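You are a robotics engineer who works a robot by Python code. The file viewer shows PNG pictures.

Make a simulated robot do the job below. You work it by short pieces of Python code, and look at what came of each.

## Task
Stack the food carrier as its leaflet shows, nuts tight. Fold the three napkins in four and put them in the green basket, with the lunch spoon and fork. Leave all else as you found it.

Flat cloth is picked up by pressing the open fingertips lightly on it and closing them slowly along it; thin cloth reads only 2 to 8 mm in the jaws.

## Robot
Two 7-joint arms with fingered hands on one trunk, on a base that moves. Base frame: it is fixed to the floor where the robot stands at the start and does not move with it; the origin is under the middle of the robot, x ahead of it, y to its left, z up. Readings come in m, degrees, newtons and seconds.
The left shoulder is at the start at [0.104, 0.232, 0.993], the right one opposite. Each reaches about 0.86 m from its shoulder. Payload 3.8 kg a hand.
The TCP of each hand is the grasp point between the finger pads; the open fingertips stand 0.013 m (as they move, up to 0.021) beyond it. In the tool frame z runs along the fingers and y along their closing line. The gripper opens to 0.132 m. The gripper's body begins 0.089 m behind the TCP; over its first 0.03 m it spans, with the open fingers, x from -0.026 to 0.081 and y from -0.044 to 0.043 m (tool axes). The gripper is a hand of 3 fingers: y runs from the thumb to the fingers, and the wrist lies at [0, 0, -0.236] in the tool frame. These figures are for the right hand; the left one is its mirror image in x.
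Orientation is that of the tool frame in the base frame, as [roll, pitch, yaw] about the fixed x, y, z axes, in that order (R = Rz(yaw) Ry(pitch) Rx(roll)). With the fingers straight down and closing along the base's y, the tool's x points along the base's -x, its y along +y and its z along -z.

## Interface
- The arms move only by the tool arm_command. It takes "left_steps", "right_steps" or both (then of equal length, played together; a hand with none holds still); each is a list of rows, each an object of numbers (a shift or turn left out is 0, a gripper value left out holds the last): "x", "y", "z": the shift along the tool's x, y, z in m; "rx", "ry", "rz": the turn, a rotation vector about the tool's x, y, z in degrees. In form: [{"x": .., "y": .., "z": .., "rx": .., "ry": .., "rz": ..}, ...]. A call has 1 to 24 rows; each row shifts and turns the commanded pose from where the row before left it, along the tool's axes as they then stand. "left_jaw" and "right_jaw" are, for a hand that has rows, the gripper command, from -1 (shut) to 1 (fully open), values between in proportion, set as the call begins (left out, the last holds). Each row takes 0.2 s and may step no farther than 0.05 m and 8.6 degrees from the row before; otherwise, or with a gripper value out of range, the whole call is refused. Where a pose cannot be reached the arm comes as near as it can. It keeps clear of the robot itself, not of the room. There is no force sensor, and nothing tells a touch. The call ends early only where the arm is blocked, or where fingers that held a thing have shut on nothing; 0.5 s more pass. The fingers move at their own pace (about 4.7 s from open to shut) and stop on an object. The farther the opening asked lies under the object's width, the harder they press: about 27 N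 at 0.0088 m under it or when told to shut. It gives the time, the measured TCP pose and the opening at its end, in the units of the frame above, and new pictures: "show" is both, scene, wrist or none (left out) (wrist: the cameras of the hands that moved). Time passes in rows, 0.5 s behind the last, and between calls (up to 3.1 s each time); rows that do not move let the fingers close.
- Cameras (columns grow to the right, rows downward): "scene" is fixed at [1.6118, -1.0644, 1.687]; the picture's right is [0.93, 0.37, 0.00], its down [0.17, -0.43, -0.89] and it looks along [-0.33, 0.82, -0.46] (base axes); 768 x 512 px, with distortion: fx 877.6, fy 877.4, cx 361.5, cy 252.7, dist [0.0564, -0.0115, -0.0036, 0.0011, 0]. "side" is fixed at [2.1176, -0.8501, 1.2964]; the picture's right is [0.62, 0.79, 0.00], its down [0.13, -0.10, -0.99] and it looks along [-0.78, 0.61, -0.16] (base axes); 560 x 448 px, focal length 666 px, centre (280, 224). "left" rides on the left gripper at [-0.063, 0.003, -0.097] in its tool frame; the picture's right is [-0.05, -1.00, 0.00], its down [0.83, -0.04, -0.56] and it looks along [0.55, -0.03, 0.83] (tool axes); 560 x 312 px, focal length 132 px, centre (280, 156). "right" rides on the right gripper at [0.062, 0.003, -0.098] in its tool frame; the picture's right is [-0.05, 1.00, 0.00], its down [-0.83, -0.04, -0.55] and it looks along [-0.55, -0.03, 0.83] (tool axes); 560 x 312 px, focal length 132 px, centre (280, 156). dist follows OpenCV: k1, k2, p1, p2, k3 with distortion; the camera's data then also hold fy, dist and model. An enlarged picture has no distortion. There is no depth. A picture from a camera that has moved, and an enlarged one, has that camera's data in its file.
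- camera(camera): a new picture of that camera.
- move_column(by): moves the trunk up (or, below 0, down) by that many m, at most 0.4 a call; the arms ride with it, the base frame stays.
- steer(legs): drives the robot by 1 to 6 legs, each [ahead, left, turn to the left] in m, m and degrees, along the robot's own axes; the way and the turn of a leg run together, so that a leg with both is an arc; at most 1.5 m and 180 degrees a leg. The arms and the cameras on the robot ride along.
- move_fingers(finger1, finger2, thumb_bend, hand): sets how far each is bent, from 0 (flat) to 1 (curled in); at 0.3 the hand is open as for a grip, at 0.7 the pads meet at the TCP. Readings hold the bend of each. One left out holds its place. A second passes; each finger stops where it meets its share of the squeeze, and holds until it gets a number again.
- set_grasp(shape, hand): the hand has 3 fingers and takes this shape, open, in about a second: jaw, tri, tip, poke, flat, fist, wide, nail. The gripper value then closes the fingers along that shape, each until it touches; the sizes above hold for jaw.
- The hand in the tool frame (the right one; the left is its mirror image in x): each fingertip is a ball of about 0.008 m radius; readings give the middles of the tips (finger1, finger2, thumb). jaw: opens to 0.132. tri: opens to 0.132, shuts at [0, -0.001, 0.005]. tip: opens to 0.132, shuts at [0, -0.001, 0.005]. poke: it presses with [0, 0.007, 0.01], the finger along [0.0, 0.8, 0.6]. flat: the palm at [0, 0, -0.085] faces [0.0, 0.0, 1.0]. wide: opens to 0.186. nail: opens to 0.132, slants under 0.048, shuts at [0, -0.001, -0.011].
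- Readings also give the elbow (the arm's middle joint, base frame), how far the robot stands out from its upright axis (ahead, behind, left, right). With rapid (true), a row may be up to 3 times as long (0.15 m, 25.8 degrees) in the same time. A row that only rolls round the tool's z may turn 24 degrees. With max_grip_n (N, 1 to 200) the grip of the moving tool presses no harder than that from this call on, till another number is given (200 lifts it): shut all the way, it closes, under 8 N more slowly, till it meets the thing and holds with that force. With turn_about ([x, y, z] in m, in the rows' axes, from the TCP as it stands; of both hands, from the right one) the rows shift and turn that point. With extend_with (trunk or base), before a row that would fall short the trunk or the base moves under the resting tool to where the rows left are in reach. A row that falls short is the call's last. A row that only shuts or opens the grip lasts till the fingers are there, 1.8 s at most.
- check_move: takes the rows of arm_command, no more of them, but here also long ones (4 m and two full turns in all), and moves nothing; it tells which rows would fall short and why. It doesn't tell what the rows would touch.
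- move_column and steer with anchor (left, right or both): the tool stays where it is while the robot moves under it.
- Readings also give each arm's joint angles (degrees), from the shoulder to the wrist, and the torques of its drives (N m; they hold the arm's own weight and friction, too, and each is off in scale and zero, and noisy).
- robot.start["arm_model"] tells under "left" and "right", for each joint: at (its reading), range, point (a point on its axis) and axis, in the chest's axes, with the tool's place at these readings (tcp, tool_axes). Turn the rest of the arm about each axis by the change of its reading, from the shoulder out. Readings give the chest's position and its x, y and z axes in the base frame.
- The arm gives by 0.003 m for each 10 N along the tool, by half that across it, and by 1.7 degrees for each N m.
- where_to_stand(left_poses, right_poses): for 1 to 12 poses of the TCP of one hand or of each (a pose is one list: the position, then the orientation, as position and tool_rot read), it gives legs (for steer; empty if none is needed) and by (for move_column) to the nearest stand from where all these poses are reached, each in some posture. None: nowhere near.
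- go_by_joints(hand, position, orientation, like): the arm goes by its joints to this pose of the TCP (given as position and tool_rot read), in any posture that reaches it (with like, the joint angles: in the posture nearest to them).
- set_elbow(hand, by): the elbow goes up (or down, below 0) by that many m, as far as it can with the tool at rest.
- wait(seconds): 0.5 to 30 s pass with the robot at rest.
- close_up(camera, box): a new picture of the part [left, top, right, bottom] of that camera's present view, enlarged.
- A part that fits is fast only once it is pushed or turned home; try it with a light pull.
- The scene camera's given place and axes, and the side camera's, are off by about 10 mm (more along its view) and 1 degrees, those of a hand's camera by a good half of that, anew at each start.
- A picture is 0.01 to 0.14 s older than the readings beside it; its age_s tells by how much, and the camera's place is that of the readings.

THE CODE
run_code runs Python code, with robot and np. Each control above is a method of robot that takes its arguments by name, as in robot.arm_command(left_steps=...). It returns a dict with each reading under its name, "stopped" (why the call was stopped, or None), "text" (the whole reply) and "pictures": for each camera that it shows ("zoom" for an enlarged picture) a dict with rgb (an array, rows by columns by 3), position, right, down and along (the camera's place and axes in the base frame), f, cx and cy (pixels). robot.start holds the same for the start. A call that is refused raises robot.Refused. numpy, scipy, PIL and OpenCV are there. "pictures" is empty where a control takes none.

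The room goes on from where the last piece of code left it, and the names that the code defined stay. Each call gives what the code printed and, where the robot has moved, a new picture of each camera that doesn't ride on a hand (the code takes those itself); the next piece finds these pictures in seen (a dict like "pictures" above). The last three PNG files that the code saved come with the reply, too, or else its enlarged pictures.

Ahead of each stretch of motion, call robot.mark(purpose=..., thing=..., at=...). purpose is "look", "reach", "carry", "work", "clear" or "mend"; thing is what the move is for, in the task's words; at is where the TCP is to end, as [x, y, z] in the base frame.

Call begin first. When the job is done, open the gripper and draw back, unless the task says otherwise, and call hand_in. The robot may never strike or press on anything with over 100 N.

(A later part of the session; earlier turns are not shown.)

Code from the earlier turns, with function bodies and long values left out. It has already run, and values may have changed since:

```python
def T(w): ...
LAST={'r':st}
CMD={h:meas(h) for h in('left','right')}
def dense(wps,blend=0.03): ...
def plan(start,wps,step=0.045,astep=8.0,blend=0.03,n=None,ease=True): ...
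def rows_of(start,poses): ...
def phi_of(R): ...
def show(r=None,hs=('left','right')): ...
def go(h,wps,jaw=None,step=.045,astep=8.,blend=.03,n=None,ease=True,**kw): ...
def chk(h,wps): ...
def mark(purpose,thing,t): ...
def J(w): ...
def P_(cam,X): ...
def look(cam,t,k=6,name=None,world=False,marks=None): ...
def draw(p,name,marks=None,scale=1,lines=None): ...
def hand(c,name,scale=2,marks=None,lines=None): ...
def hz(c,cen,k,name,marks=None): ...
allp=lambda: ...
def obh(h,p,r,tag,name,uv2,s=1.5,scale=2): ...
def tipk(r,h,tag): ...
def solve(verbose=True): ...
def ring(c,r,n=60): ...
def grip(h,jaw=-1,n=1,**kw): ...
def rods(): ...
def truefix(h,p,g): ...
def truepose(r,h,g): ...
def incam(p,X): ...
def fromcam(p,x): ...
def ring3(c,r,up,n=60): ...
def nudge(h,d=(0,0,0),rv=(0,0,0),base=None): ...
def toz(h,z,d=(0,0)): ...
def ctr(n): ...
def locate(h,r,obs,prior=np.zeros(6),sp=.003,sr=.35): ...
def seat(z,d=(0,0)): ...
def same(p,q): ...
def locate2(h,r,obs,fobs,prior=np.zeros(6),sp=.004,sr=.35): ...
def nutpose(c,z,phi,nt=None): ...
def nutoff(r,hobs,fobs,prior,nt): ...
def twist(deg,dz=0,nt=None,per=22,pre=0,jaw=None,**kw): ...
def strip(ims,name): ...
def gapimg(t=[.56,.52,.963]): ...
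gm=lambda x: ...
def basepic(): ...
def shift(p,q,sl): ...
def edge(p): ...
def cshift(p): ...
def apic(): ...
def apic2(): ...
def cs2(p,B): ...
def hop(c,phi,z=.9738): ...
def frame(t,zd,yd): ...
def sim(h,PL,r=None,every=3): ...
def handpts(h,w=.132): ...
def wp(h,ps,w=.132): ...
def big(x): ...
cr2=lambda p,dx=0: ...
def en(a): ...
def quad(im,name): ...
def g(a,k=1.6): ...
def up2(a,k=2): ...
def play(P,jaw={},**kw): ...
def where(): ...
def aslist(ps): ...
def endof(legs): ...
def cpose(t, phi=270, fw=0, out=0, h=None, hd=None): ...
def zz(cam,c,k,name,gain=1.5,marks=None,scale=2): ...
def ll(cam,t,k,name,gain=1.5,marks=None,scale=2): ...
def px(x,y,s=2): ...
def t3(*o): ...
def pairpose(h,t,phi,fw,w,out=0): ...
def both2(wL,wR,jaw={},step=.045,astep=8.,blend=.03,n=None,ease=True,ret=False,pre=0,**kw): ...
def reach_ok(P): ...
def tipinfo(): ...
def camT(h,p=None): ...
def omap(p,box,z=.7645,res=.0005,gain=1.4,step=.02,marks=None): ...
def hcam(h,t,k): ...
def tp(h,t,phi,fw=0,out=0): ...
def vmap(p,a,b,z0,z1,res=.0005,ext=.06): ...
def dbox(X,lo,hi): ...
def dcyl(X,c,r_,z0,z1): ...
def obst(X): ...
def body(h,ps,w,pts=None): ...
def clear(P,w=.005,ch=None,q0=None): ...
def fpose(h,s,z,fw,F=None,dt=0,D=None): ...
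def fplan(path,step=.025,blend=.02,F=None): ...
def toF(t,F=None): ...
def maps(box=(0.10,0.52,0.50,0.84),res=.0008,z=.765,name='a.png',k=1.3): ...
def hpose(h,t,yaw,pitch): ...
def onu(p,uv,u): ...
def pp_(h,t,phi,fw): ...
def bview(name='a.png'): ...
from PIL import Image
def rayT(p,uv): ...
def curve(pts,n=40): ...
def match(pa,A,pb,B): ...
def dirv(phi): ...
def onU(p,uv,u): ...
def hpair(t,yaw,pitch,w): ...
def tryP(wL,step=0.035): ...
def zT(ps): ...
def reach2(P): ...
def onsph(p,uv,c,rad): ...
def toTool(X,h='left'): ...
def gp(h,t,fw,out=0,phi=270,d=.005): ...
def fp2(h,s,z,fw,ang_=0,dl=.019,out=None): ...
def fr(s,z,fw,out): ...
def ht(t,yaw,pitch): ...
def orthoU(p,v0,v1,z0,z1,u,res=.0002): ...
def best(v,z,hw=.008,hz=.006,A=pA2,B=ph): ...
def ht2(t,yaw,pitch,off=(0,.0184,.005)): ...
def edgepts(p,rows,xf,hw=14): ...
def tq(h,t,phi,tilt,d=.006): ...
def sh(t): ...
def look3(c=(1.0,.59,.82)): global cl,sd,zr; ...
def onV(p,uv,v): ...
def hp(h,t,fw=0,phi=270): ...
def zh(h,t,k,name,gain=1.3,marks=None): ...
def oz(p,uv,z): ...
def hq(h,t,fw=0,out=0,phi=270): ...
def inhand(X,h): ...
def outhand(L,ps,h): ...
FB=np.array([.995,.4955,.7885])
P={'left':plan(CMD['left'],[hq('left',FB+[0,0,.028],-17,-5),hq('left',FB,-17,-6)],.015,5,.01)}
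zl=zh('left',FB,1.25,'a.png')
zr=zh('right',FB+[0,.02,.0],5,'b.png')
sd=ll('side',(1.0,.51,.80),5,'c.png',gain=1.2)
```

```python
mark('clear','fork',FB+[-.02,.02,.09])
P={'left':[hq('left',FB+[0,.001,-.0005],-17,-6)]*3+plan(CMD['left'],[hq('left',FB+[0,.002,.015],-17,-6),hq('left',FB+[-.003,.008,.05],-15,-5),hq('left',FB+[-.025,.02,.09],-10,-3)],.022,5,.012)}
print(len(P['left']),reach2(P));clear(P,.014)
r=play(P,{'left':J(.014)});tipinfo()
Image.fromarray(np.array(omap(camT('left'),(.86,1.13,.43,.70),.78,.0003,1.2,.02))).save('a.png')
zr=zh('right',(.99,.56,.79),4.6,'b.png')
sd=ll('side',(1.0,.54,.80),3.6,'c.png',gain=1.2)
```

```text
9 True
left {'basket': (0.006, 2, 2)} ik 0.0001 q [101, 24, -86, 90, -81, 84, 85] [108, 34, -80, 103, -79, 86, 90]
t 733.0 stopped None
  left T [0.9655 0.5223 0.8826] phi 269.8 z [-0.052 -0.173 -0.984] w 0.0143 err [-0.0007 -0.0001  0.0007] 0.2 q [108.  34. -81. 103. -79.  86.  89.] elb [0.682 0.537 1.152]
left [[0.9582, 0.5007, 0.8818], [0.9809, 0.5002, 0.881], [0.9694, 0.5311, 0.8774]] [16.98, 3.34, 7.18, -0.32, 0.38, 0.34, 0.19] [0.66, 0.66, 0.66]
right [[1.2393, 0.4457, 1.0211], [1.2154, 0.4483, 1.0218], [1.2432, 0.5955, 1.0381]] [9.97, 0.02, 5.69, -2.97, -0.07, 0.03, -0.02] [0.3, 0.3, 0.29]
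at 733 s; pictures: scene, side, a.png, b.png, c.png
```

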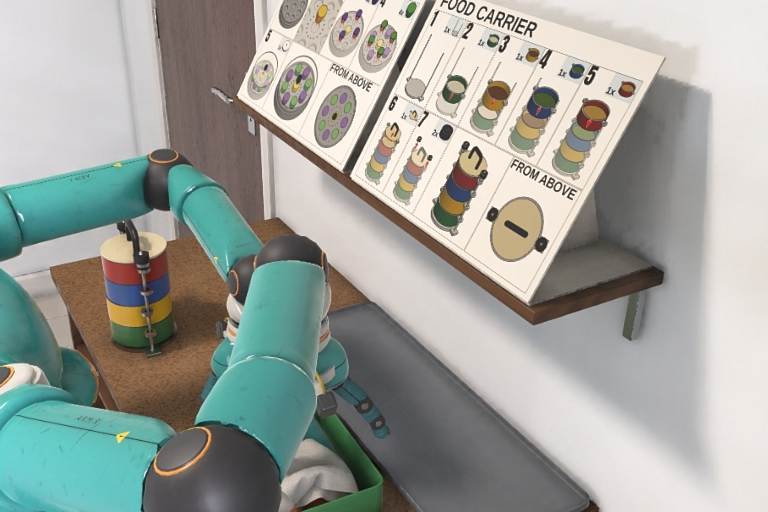

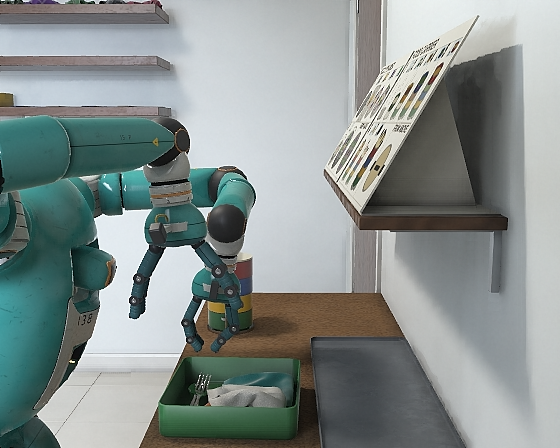

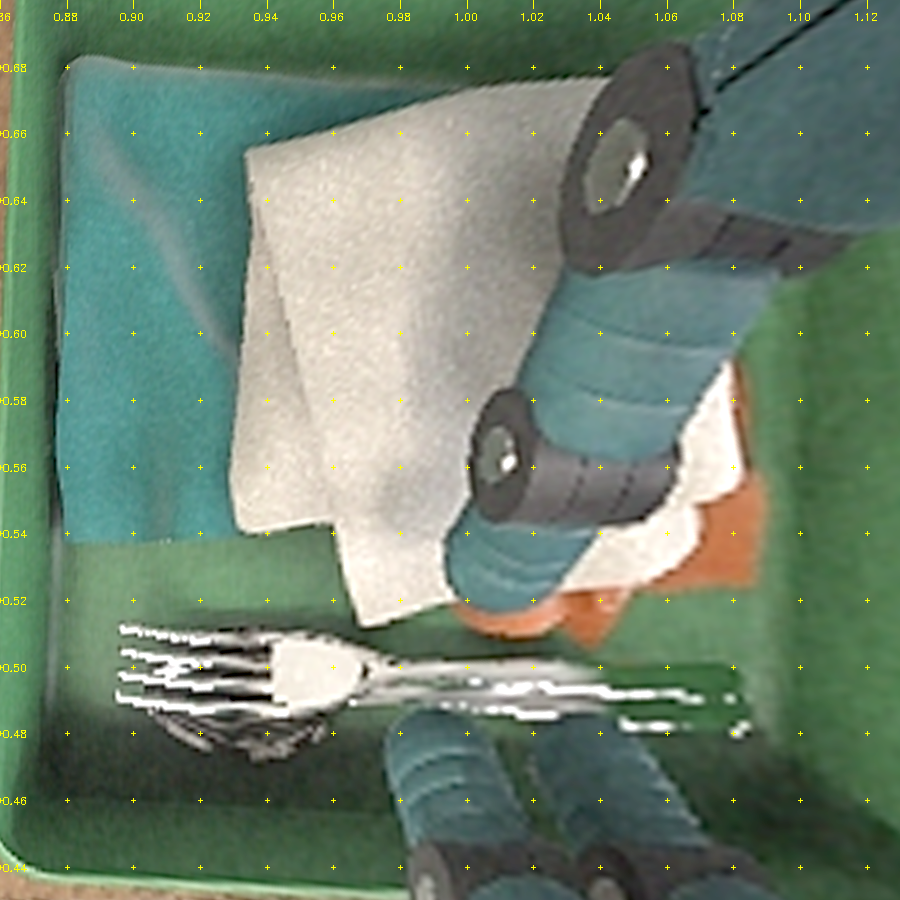

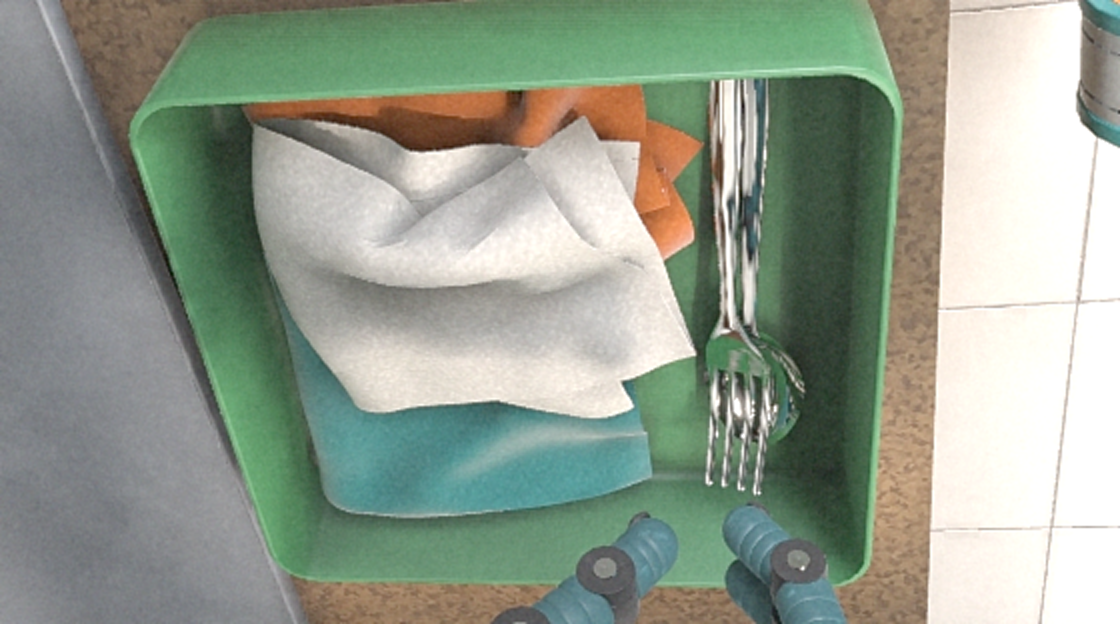

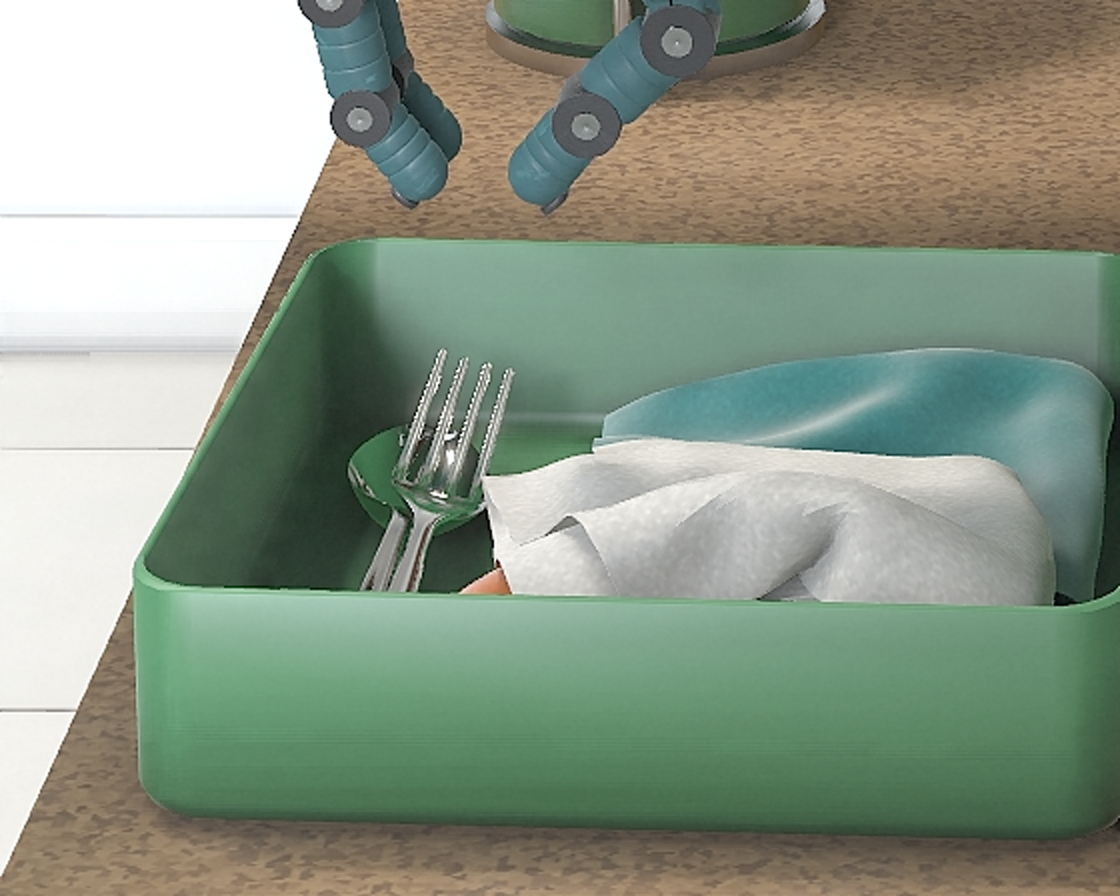

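```python
wL=[hq('left',(.90,.52,.96),-3,0),hq('left',(.79,.52,1.04),5,0,272)]
P={'left':plan(CMD['left'],wL,.03,6,.04)}
print(len(P['left']),reach2(P));clear({'left':P['left'],'right':[CMD['right']]*len(P['left'])},.13)
```

```text
10 True
left {'basket': (0.067, 0, 0)} ik 0.0 q [109, 37, -80, 105, -79, 86, 82] [117, 75, -67, 128, -70, 93, 90]
right {} ik 0.0 q [124, 99, -83, 132, 110, -88, -114] [124, 99, -83, 132, 110, -88, -114]
hands 0.196
at 733 s; pictures: scene, side
```

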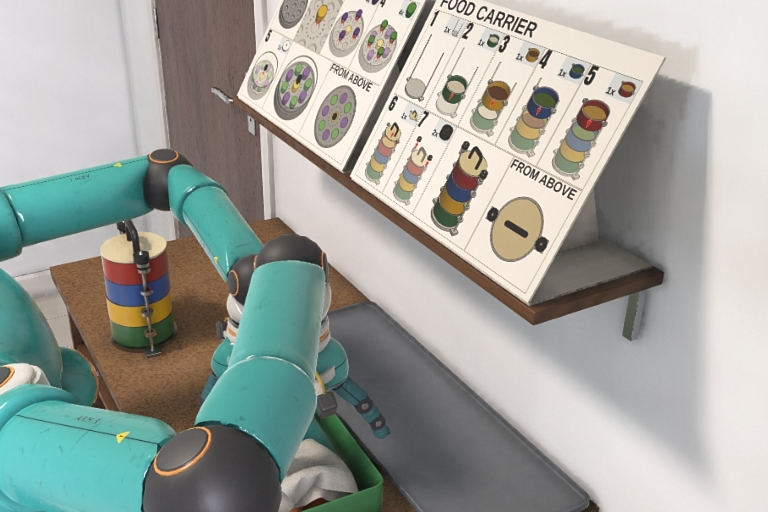

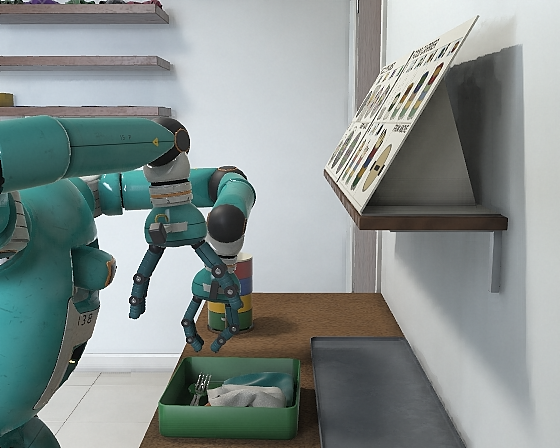

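```python
mark('clear','fork',(.79,.52,1.045))
P={'left':plan(CMD['left'],wL,n=14,blend=.04)}
r=play(P,{'left':1})
a=ll('scene',(.491,.52,.885),3.2,'a.png',gain=1.1)
p=robot.close_up(camera='scene',box=[350,0,680,300])['pictures']['zoom'];Image.fromarray(p['rgb']).resize((p['rgb'].shape[1]*2,p['rgb'].shape[0]*2),Image.LANCZOS).save('b.png')
zl=zh('left',(.99,.57,.79),4.2,'c.png')
```

```text
t 736.3 stopped None
  left T [0.7862 0.5258 1.0444] phi 271.9 z [-0.003  0.087 -0.996] w 0.1315 err [0.0002 0.0002 0.0009] 0.1 q [117.  75. -67. 128. -70.  94.  82.] elb [0.5   0.43  1.246]
at 736 s; pictures: scene, side, a.png, b.png, c.png
```

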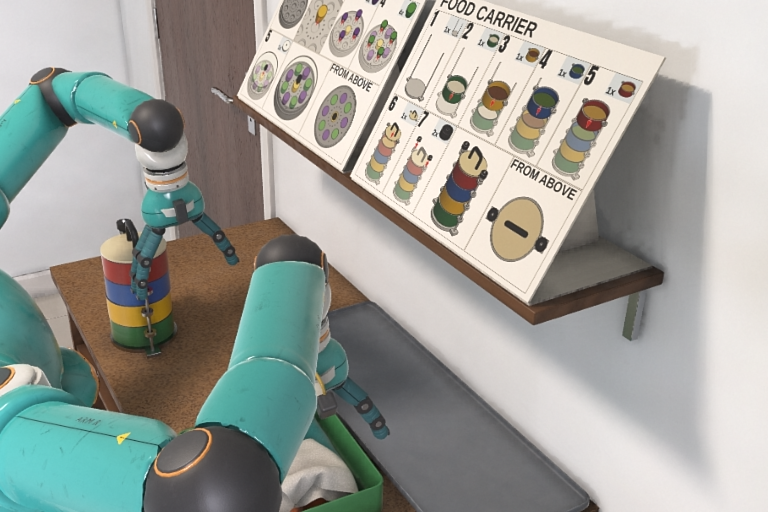

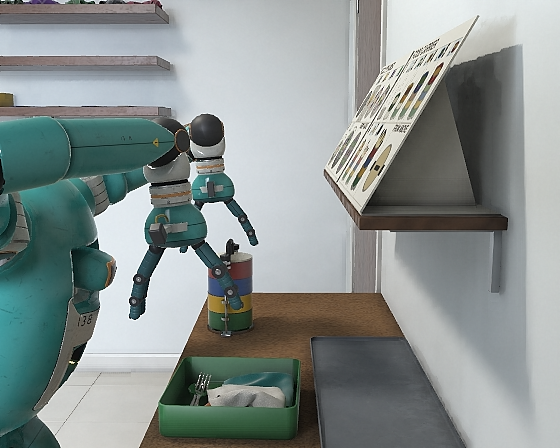

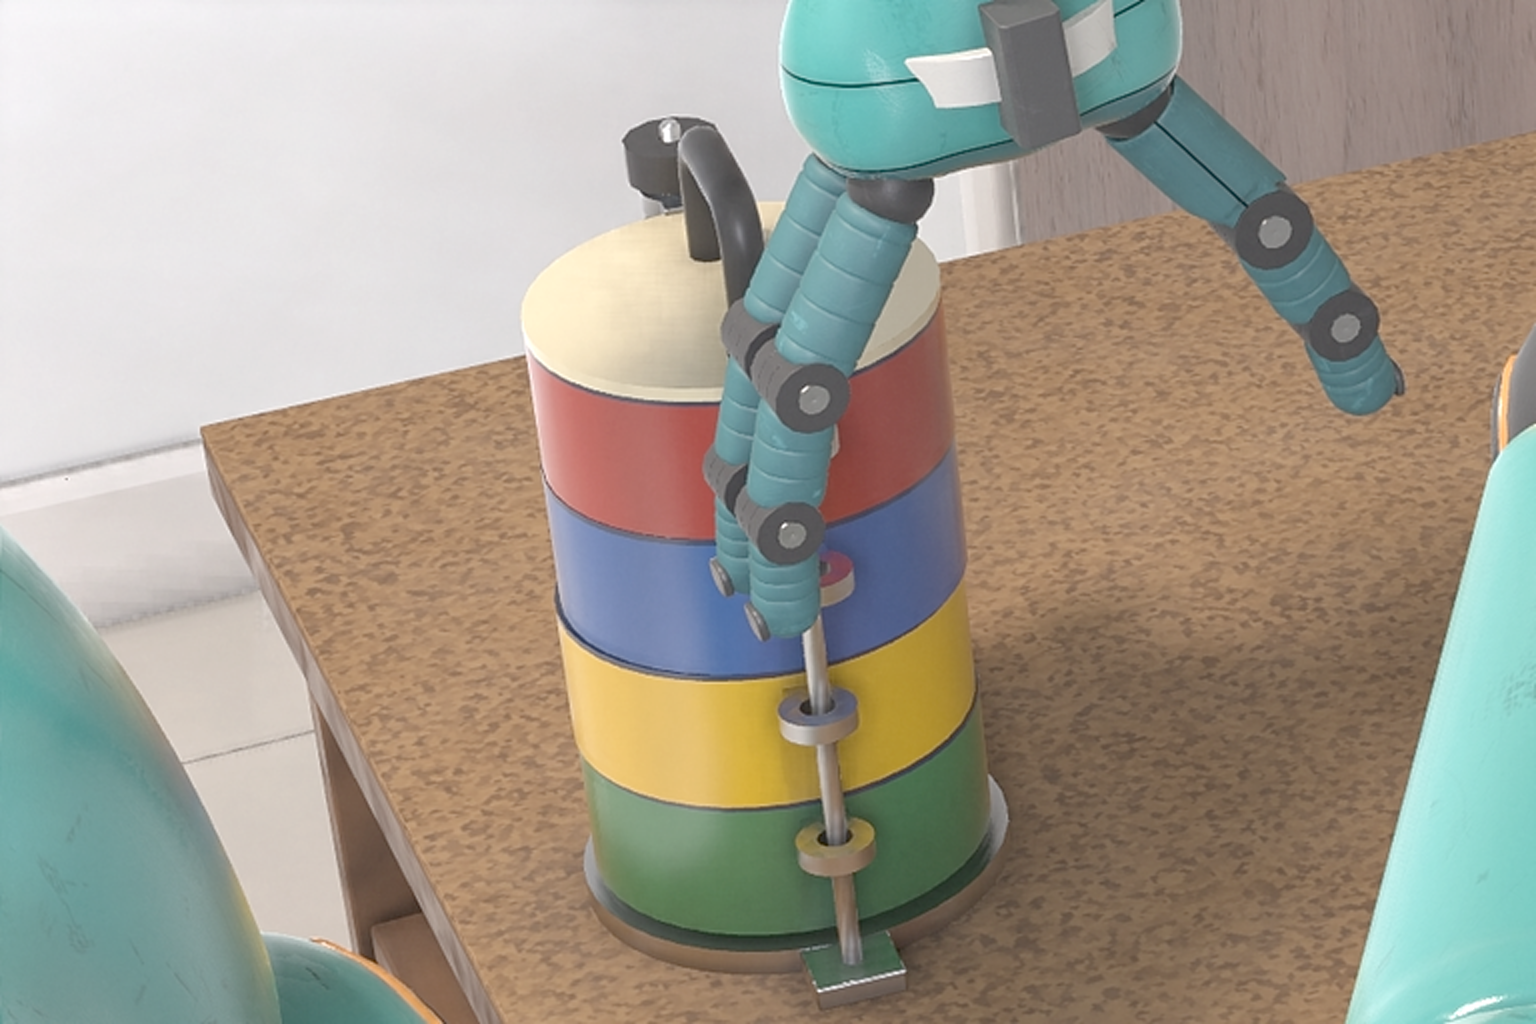

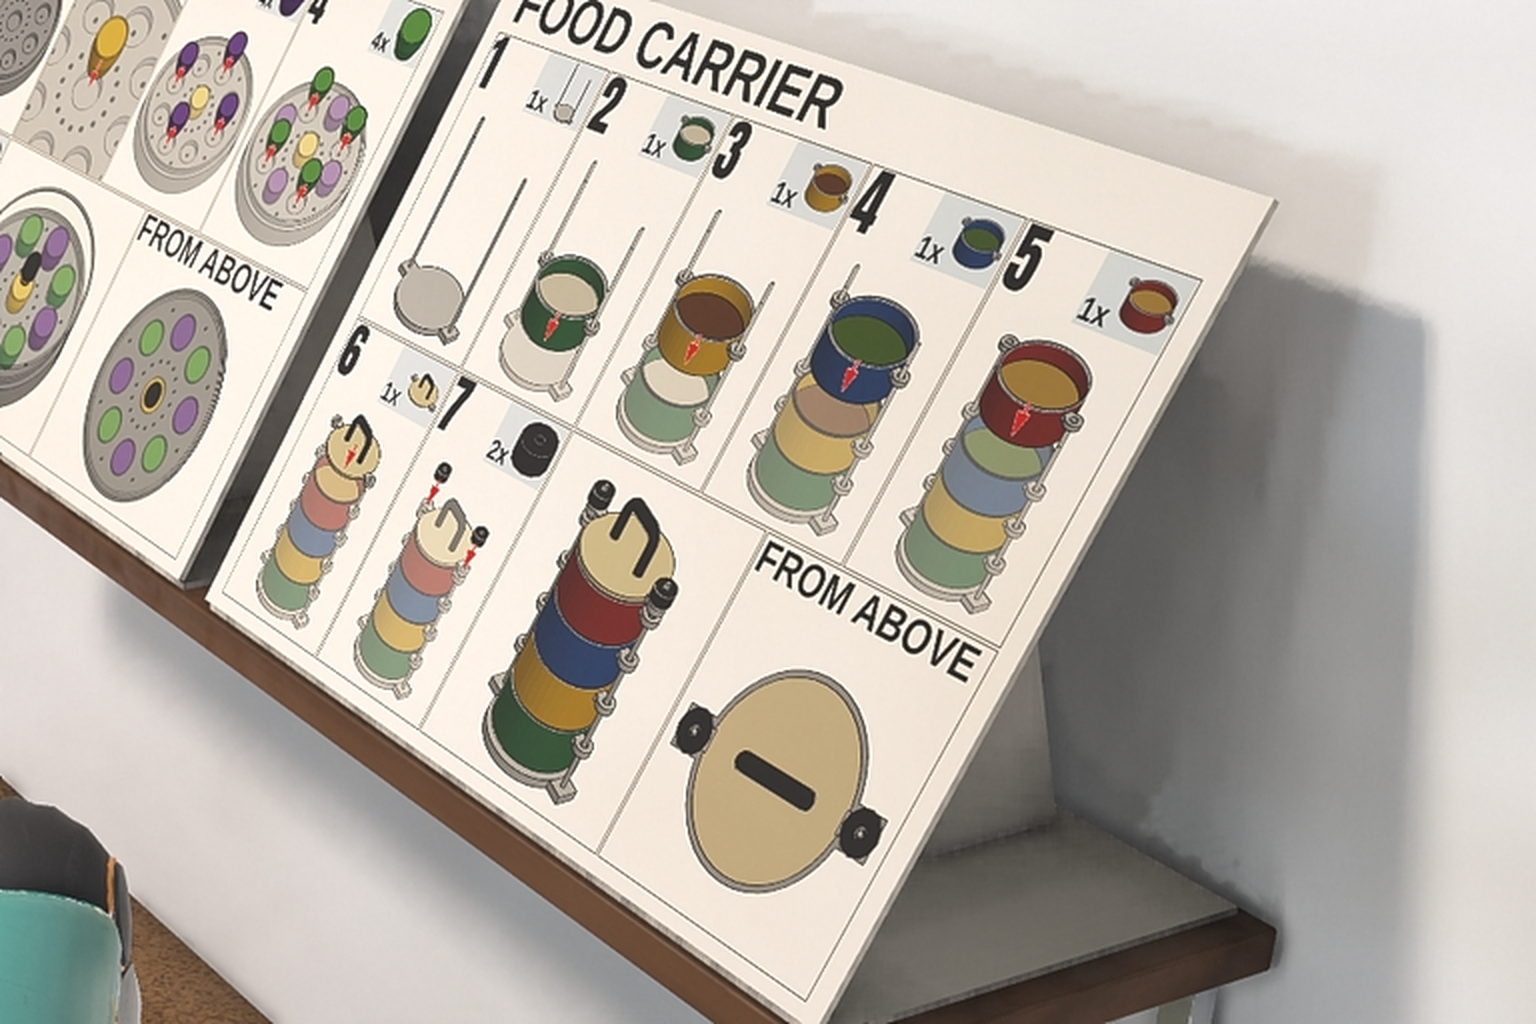

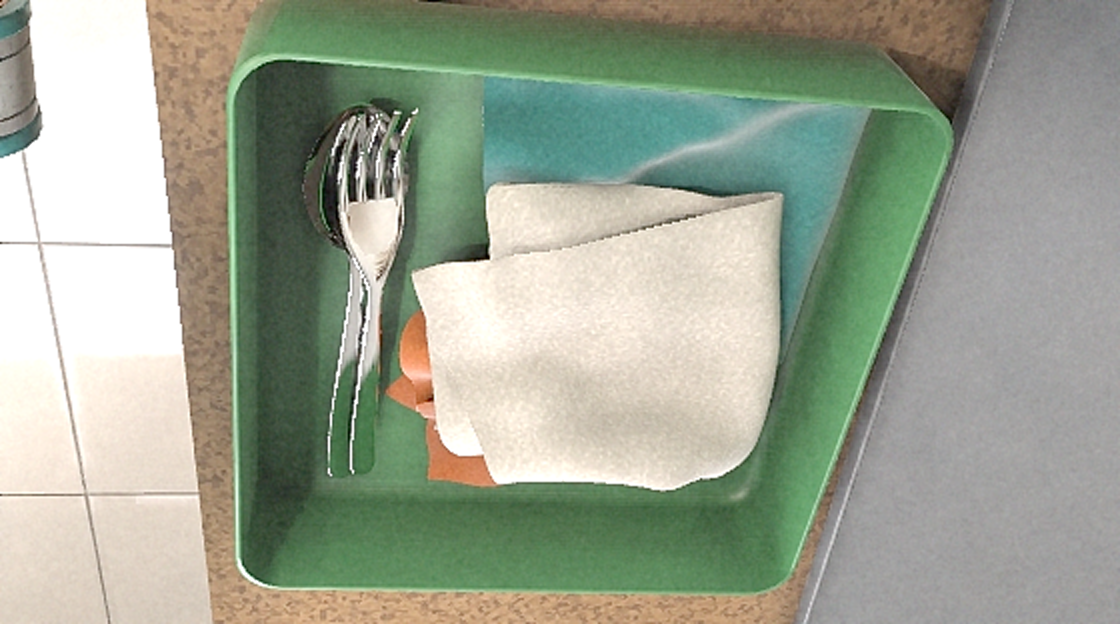

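```python
s_now=robot.camera(camera='scene')['pictures']['scene']['rgb'];d_now=robot.camera(camera='side')['pictures']['side']['rgb']
st=robot.start['pictures']
Image.fromarray(np.concatenate([st['scene']['rgb'],s_now],1)).save('a.png')
Image.fromarray(np.concatenate([st['side']['rgb'],d_now],1)).resize((1680,672),Image.LANCZOS).save('b.png')
zr=zh('right',(.491,.52,.90),6,'c.png')
print(LAST['r']['left_width'],LAST['r']['right_width'])
```

```text
0.1315 0.1318
at 736 s; pictures: a.png, b.png, c.png
```

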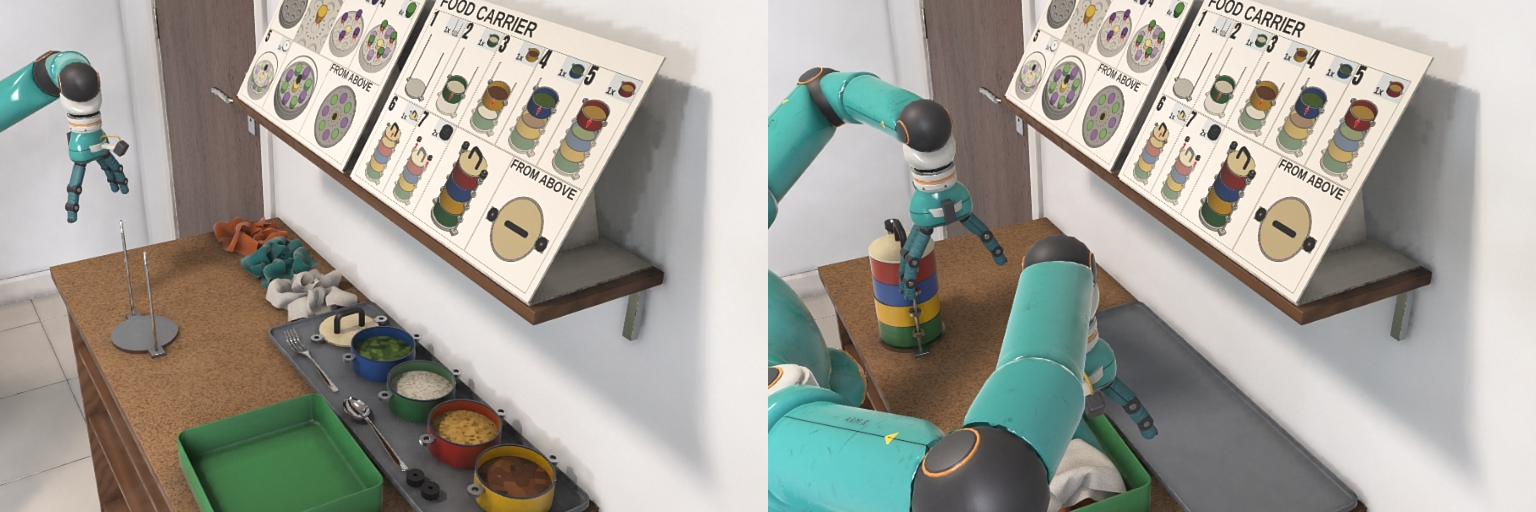

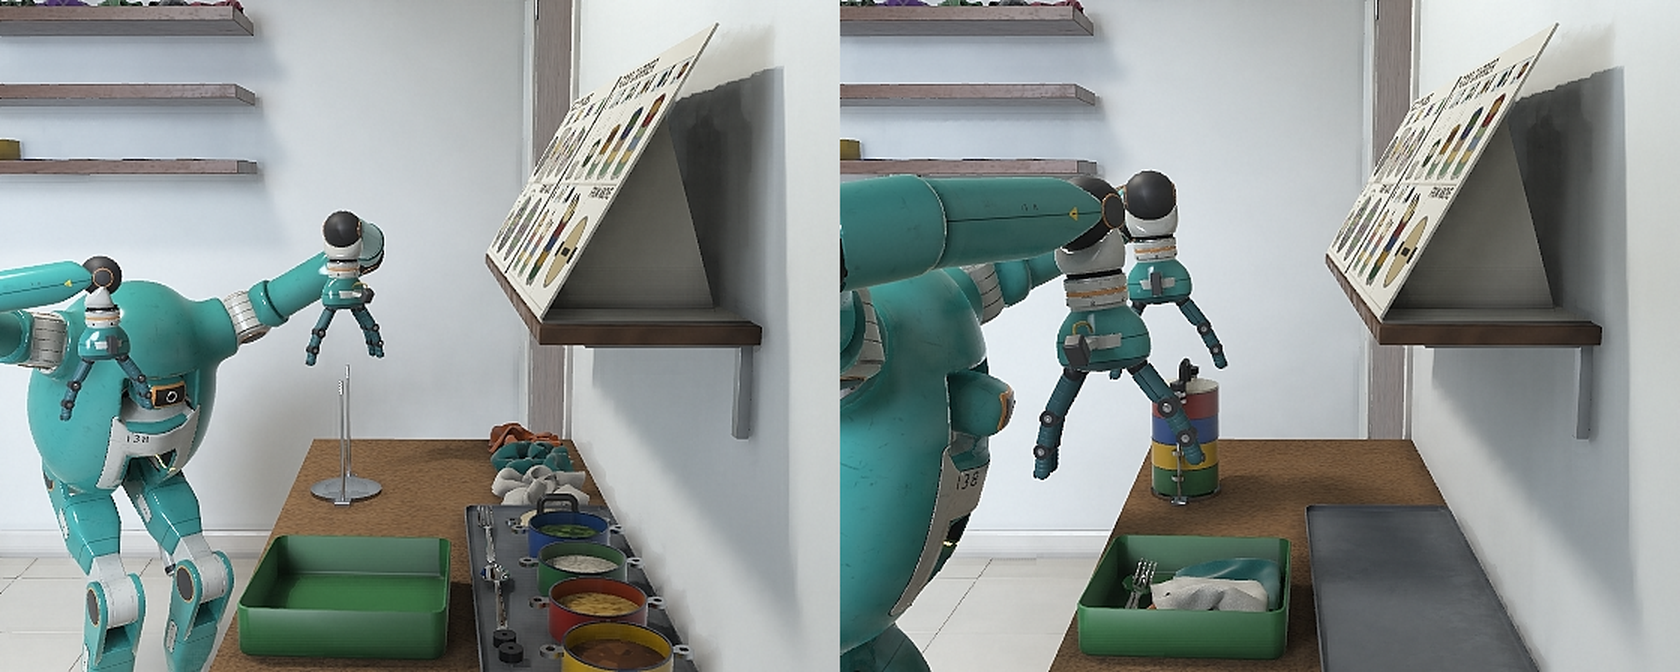

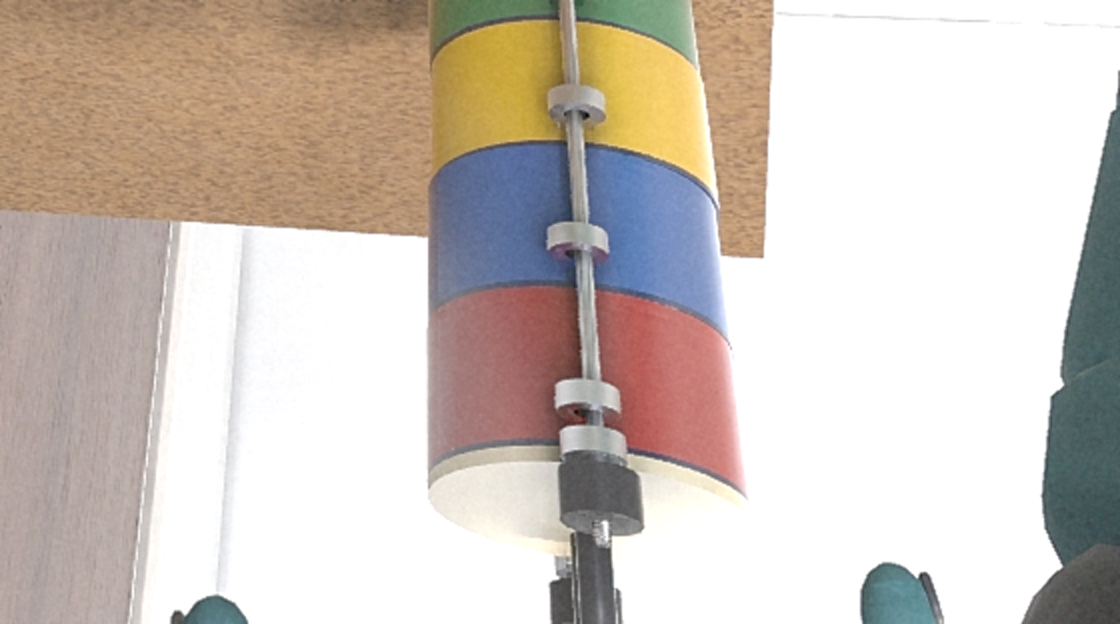

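Request:
hand_in()

```text
Handed in.
```

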